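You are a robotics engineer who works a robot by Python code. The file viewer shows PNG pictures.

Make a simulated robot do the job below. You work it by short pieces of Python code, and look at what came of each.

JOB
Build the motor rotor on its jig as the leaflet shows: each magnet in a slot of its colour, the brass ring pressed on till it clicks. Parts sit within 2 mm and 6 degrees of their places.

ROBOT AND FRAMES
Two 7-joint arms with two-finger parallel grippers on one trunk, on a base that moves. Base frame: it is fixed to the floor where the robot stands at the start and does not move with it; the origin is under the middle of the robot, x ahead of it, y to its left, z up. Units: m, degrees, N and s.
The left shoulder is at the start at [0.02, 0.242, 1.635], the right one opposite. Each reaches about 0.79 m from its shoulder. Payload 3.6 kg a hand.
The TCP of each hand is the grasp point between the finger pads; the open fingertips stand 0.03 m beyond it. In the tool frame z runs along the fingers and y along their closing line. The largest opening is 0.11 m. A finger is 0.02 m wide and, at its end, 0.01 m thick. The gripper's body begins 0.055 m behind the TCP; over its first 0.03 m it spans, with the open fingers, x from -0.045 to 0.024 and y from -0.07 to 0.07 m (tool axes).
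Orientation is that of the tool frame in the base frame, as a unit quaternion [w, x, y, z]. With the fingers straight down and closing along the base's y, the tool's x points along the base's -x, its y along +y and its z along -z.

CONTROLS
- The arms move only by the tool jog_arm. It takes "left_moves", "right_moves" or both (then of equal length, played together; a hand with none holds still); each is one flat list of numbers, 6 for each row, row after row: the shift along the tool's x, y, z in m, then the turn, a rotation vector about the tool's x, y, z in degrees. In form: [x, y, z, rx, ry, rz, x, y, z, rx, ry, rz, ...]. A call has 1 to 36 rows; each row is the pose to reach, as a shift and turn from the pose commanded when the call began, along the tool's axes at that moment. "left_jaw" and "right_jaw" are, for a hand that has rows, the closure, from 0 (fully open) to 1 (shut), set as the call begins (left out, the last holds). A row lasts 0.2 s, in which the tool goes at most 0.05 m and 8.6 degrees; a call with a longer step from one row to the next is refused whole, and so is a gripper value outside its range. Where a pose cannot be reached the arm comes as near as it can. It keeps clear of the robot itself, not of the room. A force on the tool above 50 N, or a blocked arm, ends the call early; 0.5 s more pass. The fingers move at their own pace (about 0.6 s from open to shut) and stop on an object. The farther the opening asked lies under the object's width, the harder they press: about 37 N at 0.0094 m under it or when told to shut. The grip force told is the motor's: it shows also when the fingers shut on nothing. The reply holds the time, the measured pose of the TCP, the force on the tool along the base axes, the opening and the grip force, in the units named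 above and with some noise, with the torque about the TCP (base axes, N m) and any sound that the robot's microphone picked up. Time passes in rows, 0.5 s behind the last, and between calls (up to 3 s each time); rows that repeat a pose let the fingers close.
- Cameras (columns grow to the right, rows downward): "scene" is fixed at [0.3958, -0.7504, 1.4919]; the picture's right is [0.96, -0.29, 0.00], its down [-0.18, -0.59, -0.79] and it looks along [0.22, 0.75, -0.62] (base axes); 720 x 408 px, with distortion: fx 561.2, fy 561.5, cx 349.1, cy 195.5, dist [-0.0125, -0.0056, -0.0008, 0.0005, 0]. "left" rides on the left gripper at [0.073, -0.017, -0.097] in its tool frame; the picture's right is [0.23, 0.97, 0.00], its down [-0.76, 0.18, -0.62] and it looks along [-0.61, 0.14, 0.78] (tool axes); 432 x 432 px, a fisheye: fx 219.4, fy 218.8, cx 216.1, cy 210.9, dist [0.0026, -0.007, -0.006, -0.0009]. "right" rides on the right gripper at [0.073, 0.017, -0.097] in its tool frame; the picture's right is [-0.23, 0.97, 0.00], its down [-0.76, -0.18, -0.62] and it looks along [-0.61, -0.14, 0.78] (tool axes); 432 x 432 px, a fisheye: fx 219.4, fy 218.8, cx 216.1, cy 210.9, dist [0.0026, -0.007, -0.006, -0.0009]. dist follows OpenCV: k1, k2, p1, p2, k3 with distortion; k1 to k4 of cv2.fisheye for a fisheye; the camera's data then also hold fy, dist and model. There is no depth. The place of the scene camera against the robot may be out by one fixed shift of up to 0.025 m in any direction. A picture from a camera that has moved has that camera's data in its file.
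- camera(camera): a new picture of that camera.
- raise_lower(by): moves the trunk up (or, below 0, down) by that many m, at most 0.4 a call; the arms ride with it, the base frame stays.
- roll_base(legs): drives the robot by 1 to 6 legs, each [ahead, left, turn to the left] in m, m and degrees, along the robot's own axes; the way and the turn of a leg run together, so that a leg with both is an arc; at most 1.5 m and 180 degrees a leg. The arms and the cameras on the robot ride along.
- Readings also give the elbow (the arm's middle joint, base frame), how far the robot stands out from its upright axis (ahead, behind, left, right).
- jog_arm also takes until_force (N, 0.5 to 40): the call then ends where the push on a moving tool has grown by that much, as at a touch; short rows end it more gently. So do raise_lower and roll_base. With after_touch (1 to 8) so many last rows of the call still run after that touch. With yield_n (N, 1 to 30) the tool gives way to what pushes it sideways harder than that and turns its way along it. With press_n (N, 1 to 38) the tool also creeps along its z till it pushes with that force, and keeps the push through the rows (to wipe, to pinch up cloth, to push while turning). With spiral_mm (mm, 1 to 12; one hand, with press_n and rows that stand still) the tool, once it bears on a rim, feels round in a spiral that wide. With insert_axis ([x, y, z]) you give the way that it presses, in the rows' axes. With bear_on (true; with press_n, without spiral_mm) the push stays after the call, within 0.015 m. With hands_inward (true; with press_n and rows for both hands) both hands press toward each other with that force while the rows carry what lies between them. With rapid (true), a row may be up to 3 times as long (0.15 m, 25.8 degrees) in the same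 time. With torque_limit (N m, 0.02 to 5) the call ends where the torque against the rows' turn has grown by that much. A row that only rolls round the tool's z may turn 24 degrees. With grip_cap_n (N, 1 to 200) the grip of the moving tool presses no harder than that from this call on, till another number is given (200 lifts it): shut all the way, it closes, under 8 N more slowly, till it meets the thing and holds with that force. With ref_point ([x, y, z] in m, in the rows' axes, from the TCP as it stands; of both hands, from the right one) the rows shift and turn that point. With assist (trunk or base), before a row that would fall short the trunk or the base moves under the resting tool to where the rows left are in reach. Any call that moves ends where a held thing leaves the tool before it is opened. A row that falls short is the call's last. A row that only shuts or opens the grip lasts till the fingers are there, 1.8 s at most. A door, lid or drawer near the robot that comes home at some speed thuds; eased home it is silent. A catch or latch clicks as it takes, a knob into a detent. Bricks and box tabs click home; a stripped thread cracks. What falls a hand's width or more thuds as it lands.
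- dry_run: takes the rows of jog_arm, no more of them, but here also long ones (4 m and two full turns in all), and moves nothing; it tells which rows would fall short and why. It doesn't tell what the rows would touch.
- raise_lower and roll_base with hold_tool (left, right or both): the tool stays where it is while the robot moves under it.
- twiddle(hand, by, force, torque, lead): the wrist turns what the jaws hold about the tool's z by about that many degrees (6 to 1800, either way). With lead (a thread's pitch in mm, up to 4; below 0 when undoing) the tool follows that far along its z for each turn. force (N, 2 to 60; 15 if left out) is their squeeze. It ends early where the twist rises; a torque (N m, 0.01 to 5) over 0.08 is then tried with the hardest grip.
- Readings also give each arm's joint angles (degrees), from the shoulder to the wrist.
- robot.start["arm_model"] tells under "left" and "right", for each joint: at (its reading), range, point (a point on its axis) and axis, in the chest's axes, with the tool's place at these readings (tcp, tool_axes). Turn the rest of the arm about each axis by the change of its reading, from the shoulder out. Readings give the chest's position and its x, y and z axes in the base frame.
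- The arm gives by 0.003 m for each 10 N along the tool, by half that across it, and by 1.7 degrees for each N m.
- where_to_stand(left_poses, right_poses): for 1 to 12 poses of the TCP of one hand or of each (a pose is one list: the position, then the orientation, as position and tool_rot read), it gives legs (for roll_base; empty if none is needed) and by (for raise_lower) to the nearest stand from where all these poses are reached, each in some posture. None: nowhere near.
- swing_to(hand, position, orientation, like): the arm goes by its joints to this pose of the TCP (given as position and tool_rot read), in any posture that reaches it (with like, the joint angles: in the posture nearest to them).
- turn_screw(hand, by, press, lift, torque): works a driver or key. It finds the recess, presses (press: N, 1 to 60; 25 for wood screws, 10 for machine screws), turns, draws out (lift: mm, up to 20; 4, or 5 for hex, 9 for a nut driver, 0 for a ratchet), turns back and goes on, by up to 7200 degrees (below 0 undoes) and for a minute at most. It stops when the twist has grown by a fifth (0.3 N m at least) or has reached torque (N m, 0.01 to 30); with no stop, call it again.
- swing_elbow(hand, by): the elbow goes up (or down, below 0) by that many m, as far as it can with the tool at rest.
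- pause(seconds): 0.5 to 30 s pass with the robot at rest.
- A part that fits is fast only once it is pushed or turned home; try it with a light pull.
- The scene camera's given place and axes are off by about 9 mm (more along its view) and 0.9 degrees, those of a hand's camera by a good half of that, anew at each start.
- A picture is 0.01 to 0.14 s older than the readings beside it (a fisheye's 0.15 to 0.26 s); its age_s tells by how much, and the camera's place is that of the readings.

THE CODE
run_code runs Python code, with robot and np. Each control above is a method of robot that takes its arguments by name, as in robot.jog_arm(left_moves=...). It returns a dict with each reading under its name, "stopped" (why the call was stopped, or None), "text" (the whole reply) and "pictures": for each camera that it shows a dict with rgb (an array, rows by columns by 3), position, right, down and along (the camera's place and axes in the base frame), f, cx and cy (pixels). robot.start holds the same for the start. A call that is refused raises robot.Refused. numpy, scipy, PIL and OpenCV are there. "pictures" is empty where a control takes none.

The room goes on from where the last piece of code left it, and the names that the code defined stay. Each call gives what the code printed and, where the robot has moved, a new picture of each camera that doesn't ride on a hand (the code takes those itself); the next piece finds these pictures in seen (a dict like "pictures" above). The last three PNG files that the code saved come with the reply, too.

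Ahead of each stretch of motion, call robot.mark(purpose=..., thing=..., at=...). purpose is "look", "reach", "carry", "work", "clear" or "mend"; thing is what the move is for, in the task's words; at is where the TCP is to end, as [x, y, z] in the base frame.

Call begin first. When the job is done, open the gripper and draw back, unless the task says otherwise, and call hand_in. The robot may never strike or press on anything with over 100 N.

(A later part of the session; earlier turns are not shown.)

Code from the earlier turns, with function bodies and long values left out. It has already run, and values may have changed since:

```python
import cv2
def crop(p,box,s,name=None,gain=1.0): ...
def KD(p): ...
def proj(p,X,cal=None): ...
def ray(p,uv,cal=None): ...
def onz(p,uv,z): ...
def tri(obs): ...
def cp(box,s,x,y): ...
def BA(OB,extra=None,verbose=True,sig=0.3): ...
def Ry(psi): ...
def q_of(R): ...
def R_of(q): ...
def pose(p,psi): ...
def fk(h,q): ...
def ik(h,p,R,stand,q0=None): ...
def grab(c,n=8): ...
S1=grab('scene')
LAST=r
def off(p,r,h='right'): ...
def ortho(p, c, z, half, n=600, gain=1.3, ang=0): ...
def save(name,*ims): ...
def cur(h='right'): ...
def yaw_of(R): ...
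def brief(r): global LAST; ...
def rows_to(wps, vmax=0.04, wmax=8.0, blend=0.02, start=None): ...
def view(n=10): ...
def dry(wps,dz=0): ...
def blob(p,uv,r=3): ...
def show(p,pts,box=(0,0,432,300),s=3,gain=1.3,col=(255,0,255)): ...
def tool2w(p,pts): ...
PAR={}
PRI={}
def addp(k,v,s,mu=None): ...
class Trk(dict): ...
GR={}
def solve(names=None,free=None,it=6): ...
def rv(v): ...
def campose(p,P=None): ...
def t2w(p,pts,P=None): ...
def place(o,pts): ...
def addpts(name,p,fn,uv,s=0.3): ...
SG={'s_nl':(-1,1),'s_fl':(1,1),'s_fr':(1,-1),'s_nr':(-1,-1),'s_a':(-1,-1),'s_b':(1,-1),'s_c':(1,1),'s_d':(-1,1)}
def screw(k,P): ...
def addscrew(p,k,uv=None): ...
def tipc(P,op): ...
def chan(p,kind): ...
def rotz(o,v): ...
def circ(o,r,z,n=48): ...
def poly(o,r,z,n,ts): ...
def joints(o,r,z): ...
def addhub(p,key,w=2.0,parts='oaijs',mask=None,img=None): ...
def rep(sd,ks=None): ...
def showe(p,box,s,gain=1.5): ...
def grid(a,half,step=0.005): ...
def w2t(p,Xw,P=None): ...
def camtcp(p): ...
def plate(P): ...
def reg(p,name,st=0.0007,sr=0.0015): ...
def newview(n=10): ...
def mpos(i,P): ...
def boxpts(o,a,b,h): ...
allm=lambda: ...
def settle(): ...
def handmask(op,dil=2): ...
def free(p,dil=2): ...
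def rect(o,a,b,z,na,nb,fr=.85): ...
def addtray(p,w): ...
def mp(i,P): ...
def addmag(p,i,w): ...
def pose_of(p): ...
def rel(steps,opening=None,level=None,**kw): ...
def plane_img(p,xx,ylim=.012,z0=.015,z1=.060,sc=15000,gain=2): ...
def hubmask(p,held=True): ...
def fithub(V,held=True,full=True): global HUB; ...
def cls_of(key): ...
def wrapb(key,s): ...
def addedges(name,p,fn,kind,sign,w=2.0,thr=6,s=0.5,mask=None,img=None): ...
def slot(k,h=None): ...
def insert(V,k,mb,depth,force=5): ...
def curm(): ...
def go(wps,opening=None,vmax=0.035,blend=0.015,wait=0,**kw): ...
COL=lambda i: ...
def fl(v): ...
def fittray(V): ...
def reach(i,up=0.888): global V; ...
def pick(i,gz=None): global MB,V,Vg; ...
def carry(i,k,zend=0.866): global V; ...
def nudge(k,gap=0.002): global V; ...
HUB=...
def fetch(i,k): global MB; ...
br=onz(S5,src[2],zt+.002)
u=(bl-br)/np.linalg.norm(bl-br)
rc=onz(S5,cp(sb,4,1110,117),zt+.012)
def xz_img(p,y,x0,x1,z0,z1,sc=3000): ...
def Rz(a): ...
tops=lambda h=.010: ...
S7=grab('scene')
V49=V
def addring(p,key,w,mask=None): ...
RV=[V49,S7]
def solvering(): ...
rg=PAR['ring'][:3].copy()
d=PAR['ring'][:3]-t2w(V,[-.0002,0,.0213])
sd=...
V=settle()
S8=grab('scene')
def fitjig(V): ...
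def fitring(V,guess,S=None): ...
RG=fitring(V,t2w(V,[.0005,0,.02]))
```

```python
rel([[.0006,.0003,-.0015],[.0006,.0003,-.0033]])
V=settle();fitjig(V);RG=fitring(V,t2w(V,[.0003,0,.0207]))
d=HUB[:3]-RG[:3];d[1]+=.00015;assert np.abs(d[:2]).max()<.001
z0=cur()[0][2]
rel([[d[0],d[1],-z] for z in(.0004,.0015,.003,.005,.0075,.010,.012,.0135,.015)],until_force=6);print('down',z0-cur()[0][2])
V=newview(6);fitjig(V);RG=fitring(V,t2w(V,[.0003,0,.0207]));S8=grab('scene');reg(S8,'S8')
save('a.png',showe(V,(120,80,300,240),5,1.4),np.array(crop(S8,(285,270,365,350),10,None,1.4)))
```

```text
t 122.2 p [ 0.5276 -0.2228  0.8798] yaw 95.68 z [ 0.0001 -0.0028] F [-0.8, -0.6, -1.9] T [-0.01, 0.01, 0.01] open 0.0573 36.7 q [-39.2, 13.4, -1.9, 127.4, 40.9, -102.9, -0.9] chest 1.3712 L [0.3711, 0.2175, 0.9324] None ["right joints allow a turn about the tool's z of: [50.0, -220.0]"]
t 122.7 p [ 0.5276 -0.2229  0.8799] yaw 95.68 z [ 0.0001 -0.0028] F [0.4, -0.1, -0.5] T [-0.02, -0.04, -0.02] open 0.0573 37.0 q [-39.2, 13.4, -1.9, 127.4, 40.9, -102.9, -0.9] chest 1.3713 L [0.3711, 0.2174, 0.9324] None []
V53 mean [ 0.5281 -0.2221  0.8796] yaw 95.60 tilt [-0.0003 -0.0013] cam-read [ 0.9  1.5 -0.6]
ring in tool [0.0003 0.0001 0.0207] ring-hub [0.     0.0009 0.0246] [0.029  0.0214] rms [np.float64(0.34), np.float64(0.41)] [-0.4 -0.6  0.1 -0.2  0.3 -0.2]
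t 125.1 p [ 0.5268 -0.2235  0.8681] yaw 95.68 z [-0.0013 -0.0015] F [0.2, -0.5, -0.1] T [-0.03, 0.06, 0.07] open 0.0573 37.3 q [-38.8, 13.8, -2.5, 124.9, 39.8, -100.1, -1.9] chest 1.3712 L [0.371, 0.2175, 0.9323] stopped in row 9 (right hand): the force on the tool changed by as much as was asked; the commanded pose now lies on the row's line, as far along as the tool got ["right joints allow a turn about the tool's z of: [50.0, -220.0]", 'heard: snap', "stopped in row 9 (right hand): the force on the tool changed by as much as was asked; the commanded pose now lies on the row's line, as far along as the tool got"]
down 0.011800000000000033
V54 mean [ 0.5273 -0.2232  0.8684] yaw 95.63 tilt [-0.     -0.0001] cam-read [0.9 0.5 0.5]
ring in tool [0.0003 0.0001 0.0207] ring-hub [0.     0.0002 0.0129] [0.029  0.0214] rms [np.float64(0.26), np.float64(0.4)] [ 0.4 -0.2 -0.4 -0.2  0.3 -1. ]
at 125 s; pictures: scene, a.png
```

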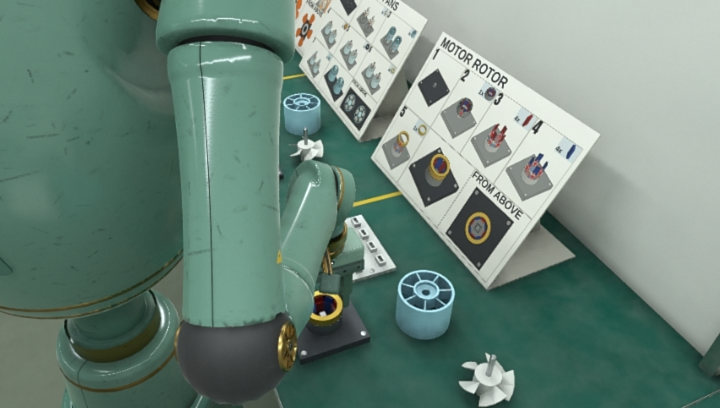

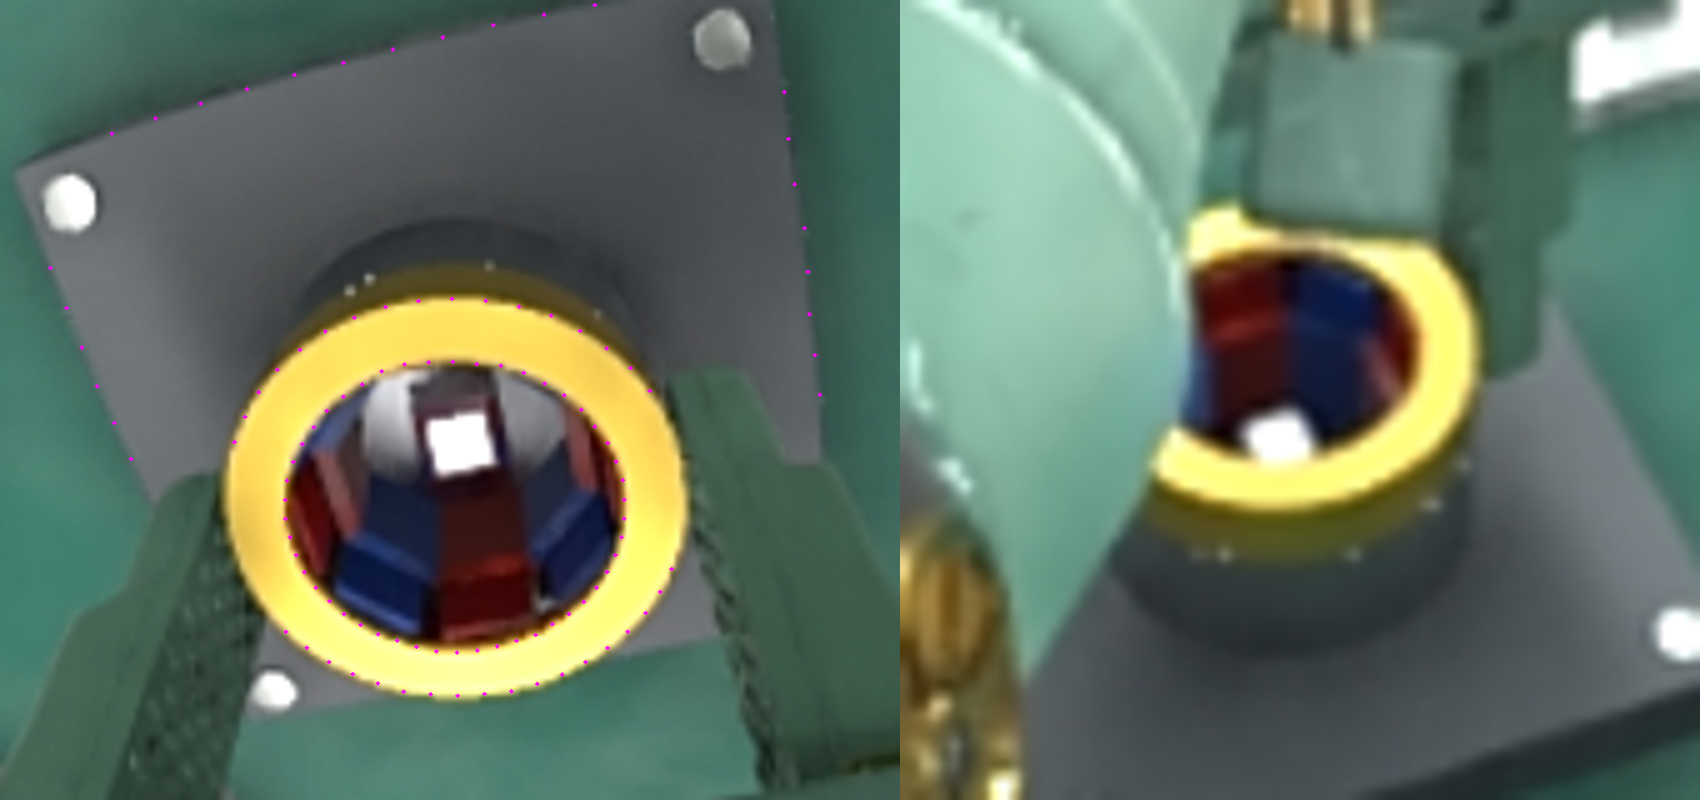

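```python
robot.mark(purpose='work',thing='brass ring',at=fl(cur()[0]))
rel([[0,0,-z] for z in(.0015,.003,.0045,.006,.0075)],until_force=15)
z0=cur()[0][2]
rel([[0,0,z] for z in(.001,.002,.003)],until_force=7)
brief(robot.pause(seconds=1.0));print('up',cur()[0][2]-z0)
V=newview(6);fitjig(V);RG=fitring(V,t2w(V,[.0003,0,.0207]));S9=grab('scene');reg(S9,'S9')
save('a.png',show(V,proj(V,circ(HUB,.029,-.022,32)[0]),(120,80,300,240),5,1.6),show(S9,proj(S9,circ(HUB,.029,-.022,32)[0]),(285,270,365,350),10,1.6))
```

```text
t 126.7 p [ 0.5267 -0.2234  0.8679] yaw 95.68 z [ 0.0015 -0.0013] F [-1.3, -0.4, 2.1] T [0.02, -0.03, 0.01] open 0.0573 37.1 q [-38.8, 13.9, -2.6, 124.9, 39.5, -99.9, -1.9] chest 1.3712 L [0.3709, 0.2175, 0.9325] stopped in row 5 (right hand): the force on the tool changed by as much as was asked; the commanded pose now lies on the row's line, as far along as the tool got ["right joints allow a turn about the tool's z of: [50.0, -220.0]", "stopped in row 5 (right hand): the force on the tool changed by as much as was asked; the commanded pose now lies on the row's line, as far along as the tool got"]
t 127.5 p [ 0.5281 -0.2233  0.8699] yaw 95.84 z [-0.0001  0.0028] F [0.0, 1.7, -3.8] T [0.07, 0.02, 0.02] open 0.0573 37.2 q [-39.1, 13.9, -2.4, 125.5, 39.9, -100.1, -1.8] chest 1.3712 L [0.3712, 0.2176, 0.9324] None ["right joints allow a turn about the tool's z of: [50.0, -220.0]"]
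t 128.5 p [ 0.5281 -0.2233  0.8699] yaw 95.84 z [-0.0001  0.0028] F [0.1, 2.6, -2.1] T [0.11, 0.0, 0.04] open 0.0573 37.3 q [-39.1, 14.0, -2.4, 125.5, 39.8, -100.1, -1.8] chest 1.3712 L [0.3712, 0.2176, 0.9323] None []
up 0.0020000000000000018
V55 mean [ 0.5275 -0.2229  0.8705] yaw 95.71 tilt [0.0009 0.0042] cam-read [-1.2  0.8  1.2]
ring in tool [0.0004 0.0001 0.0203] ring-hub [ 0.0002 -0.      0.0155] [0.029  0.0214] rms [np.float64(0.32), np.float64(0.43)] [ 0.3 -0.7 -0.2 -0.4  0.2 -1.1]
at 128 s; pictures: scene, a.png
```

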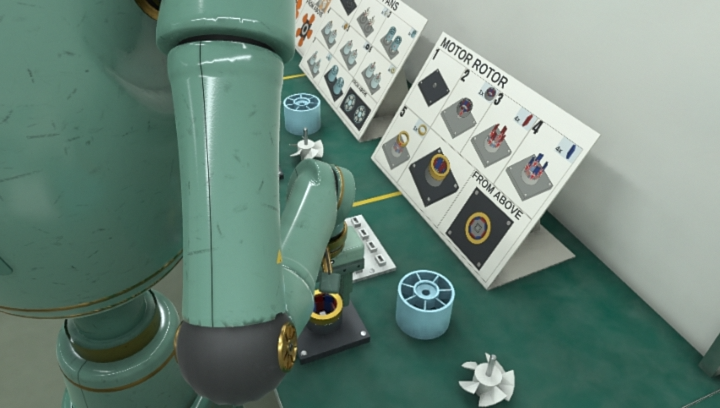

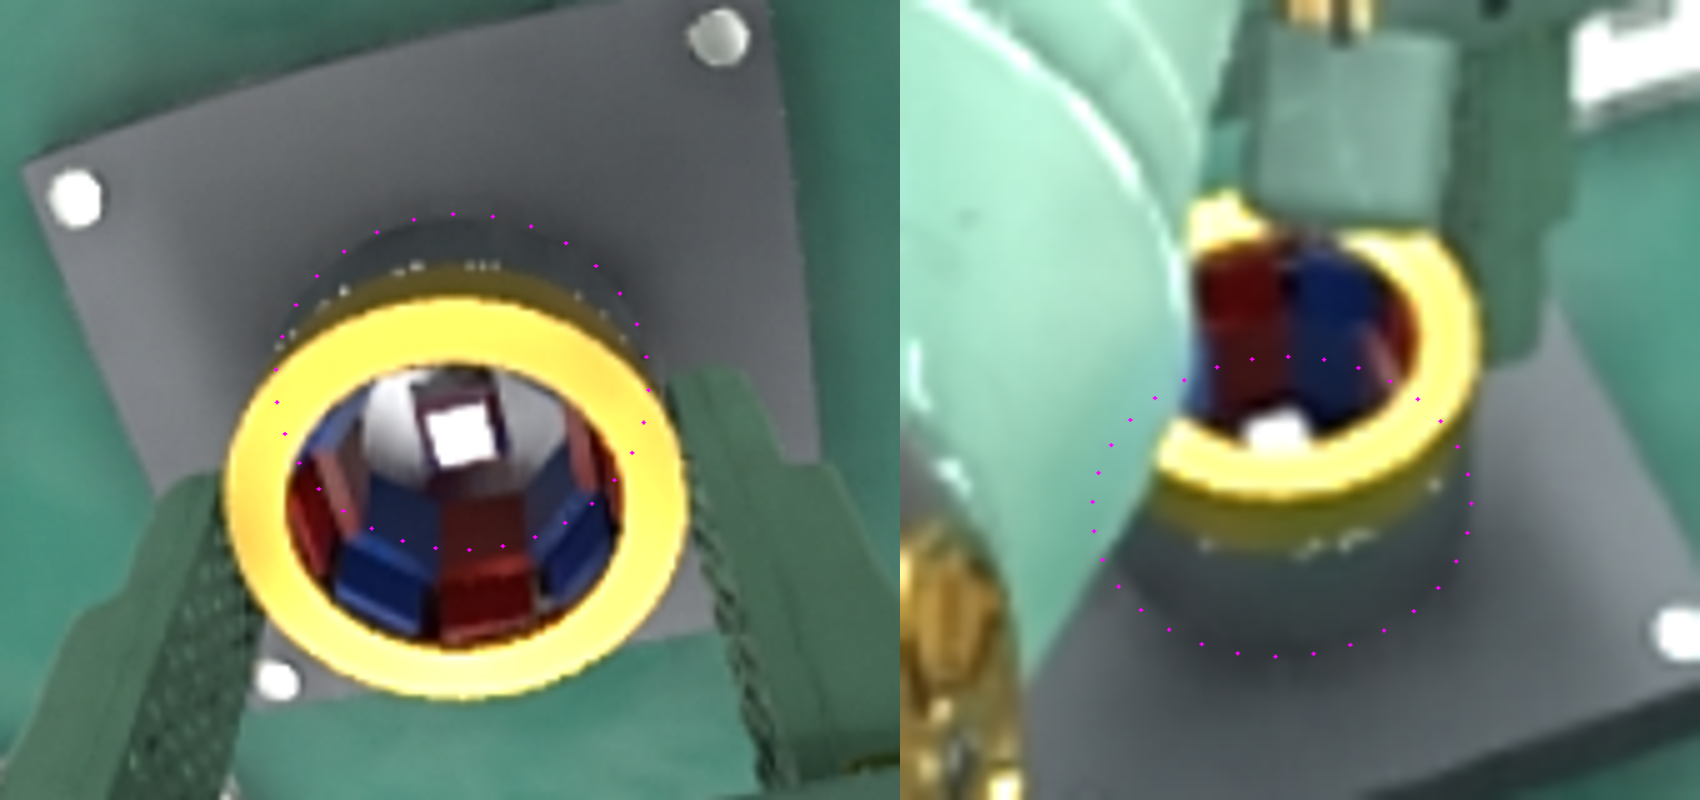

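```python
rel([[0,.0003,-z] for z in(.0012,.0024,.0036,.0048,.006,.007)],until_force=8)
assert LAST['stopped'] and cur()[0][2]<0.8695
p0,R=curm()
robot.mark(purpose='clear',thing='motor rotor',at=[.56,-.17,.95])
go([([p0[0],p0[1],.905],95.7),([.56,-.17,.95],95.7)],opening=0.085,wait=2,vmax=0.025,blend=0.012)
V=settle();S10=grab('scene');reg(S10,'S10');fitjig(V);RG=fitring(V,HUB[:3]+[0,0,.013]);print('ring-jig',RG[:3]-PAR['jig'][:3])
save('a.png',grid(ortho(V,PAR['jig'],HUB[2]+.01,0.06,800,1.8,np.degrees(PAR['jig'][3])),.06,.02),show(S10,np.vstack([proj(S10,circ(HUB,.029,z,32)[0]) for z in(-.022,.013)]),(285,275,365,355),10,1.6))
save('b.png',np.array(crop(S1,(150,60,720,408),1)),np.array(crop(S10,(150,60,720,408),1)))
crop(V,(0,0,432,330),3,'c.png',1.3)
```

```text
t 130.3 p [ 0.5264 -0.2248  0.8681] yaw 95.75 z [ 0. -0.] F [0.0, -0.1, 1.6] T [0.01, -0.03, 0.04] open 0.0573 36.6 q [-38.8, 13.9, -2.7, 124.9, 39.5, -99.9, -1.8] chest 1.3712 L [0.3709, 0.2175, 0.9324] stopped in row 6 (right hand): the force on the tool changed by as much as was asked; the commanded pose now lies on the row's line, as far along as the tool got ["right joints allow a turn about the tool's z of: [50.0, -220.0]", "stopped in row 6 (right hand): the force on the tool changed by as much as was asked; the commanded pose now lies on the row's line, as far along as the tool got"]
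t 132.5 p [ 0.5605 -0.1696  0.9508] yaw 95.75 z [ 0. -0.] F [1.0, -0.3, -0.5] T [0.01, -0.04, 0.0] open 0.0851 0.2 q [-25.3, 6.4, 1.8, 134.9, 58.9, -137.4, 12.8] chest 1.3713 L [0.3711, 0.2176, 0.9323] None ["right joints allow a turn about the tool's z of: [30.0, -220.0]"]
t 133.0 p [ 0.5604 -0.1699  0.9505] yaw 95.75 z [ 0. -0.] F [0.0, -0.3, -0.1] T [0.0, 0.0, 0.01] open 0.0851 0.2 q [-25.4, 6.5, 1.8, 134.9, 58.8, -137.2, 12.7] chest 1.3713 L [0.3711, 0.2175, 0.9323] None []
V56 mean [ 0.5605 -0.1697  0.9506] yaw 95.67 tilt [0.0006 0.0005] cam-read [0.2 0.4 0.3]
ring in tool [0.0515 0.0389 0.1042] ring-hub [-0.0002 -0.0003  0.0118] [0.029  0.0214] rms [np.float64(0.24), np.float64(0.28)] [ 0.5  0.5 -0.1  0.5 -0.2 -0.5]
ring-jig [ 0.0002 -0.0003  0.0317]
at 133 s; pictures: scene, a.png, b.png, c.png
```

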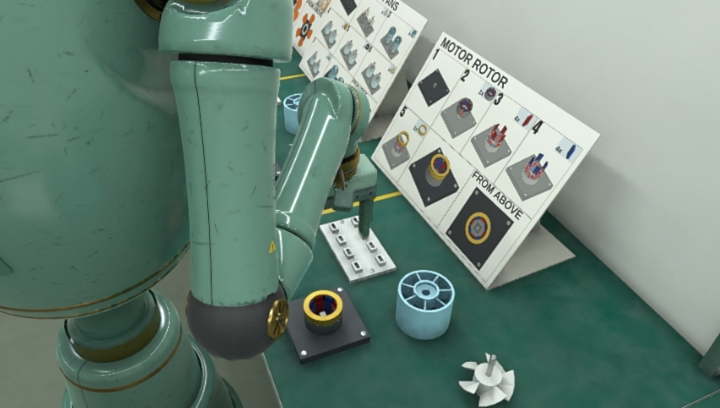

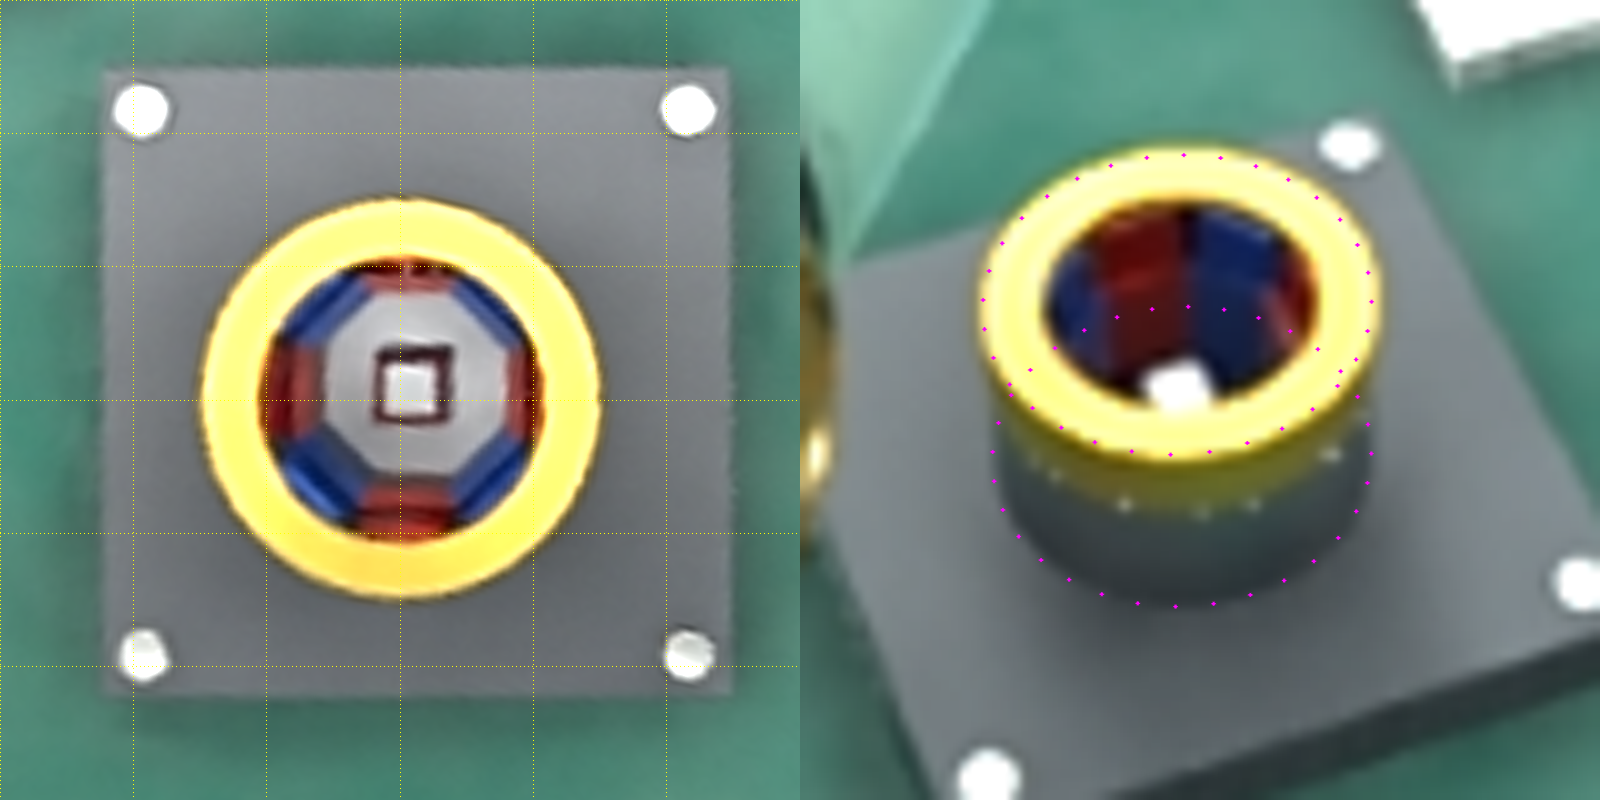

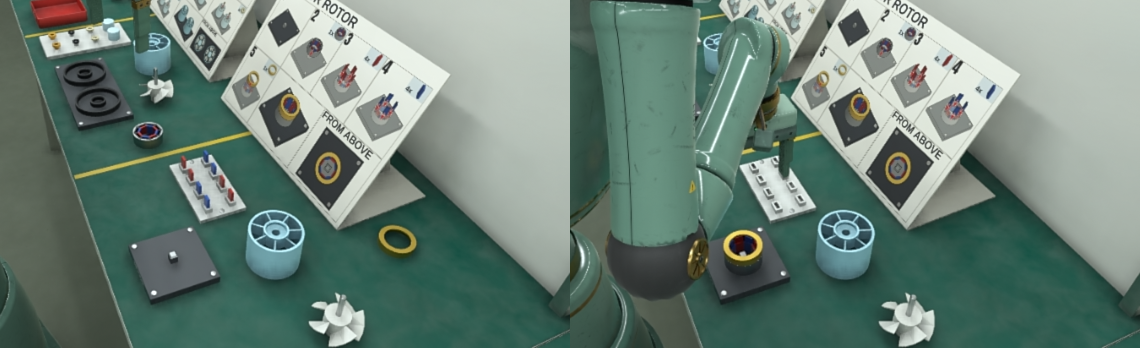

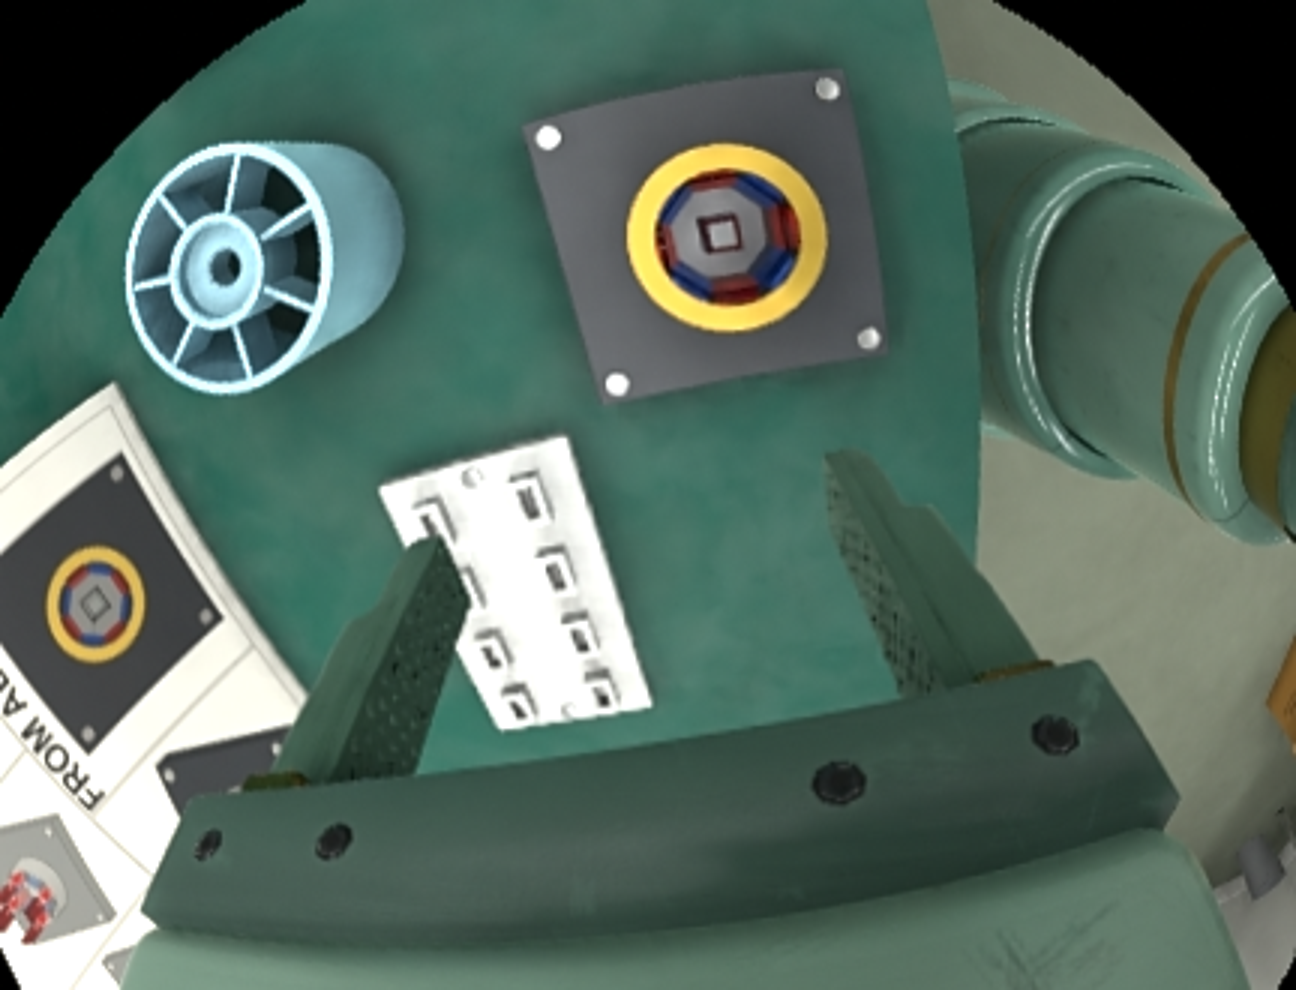

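Request:
hand_in()

```text
Handed in.
```

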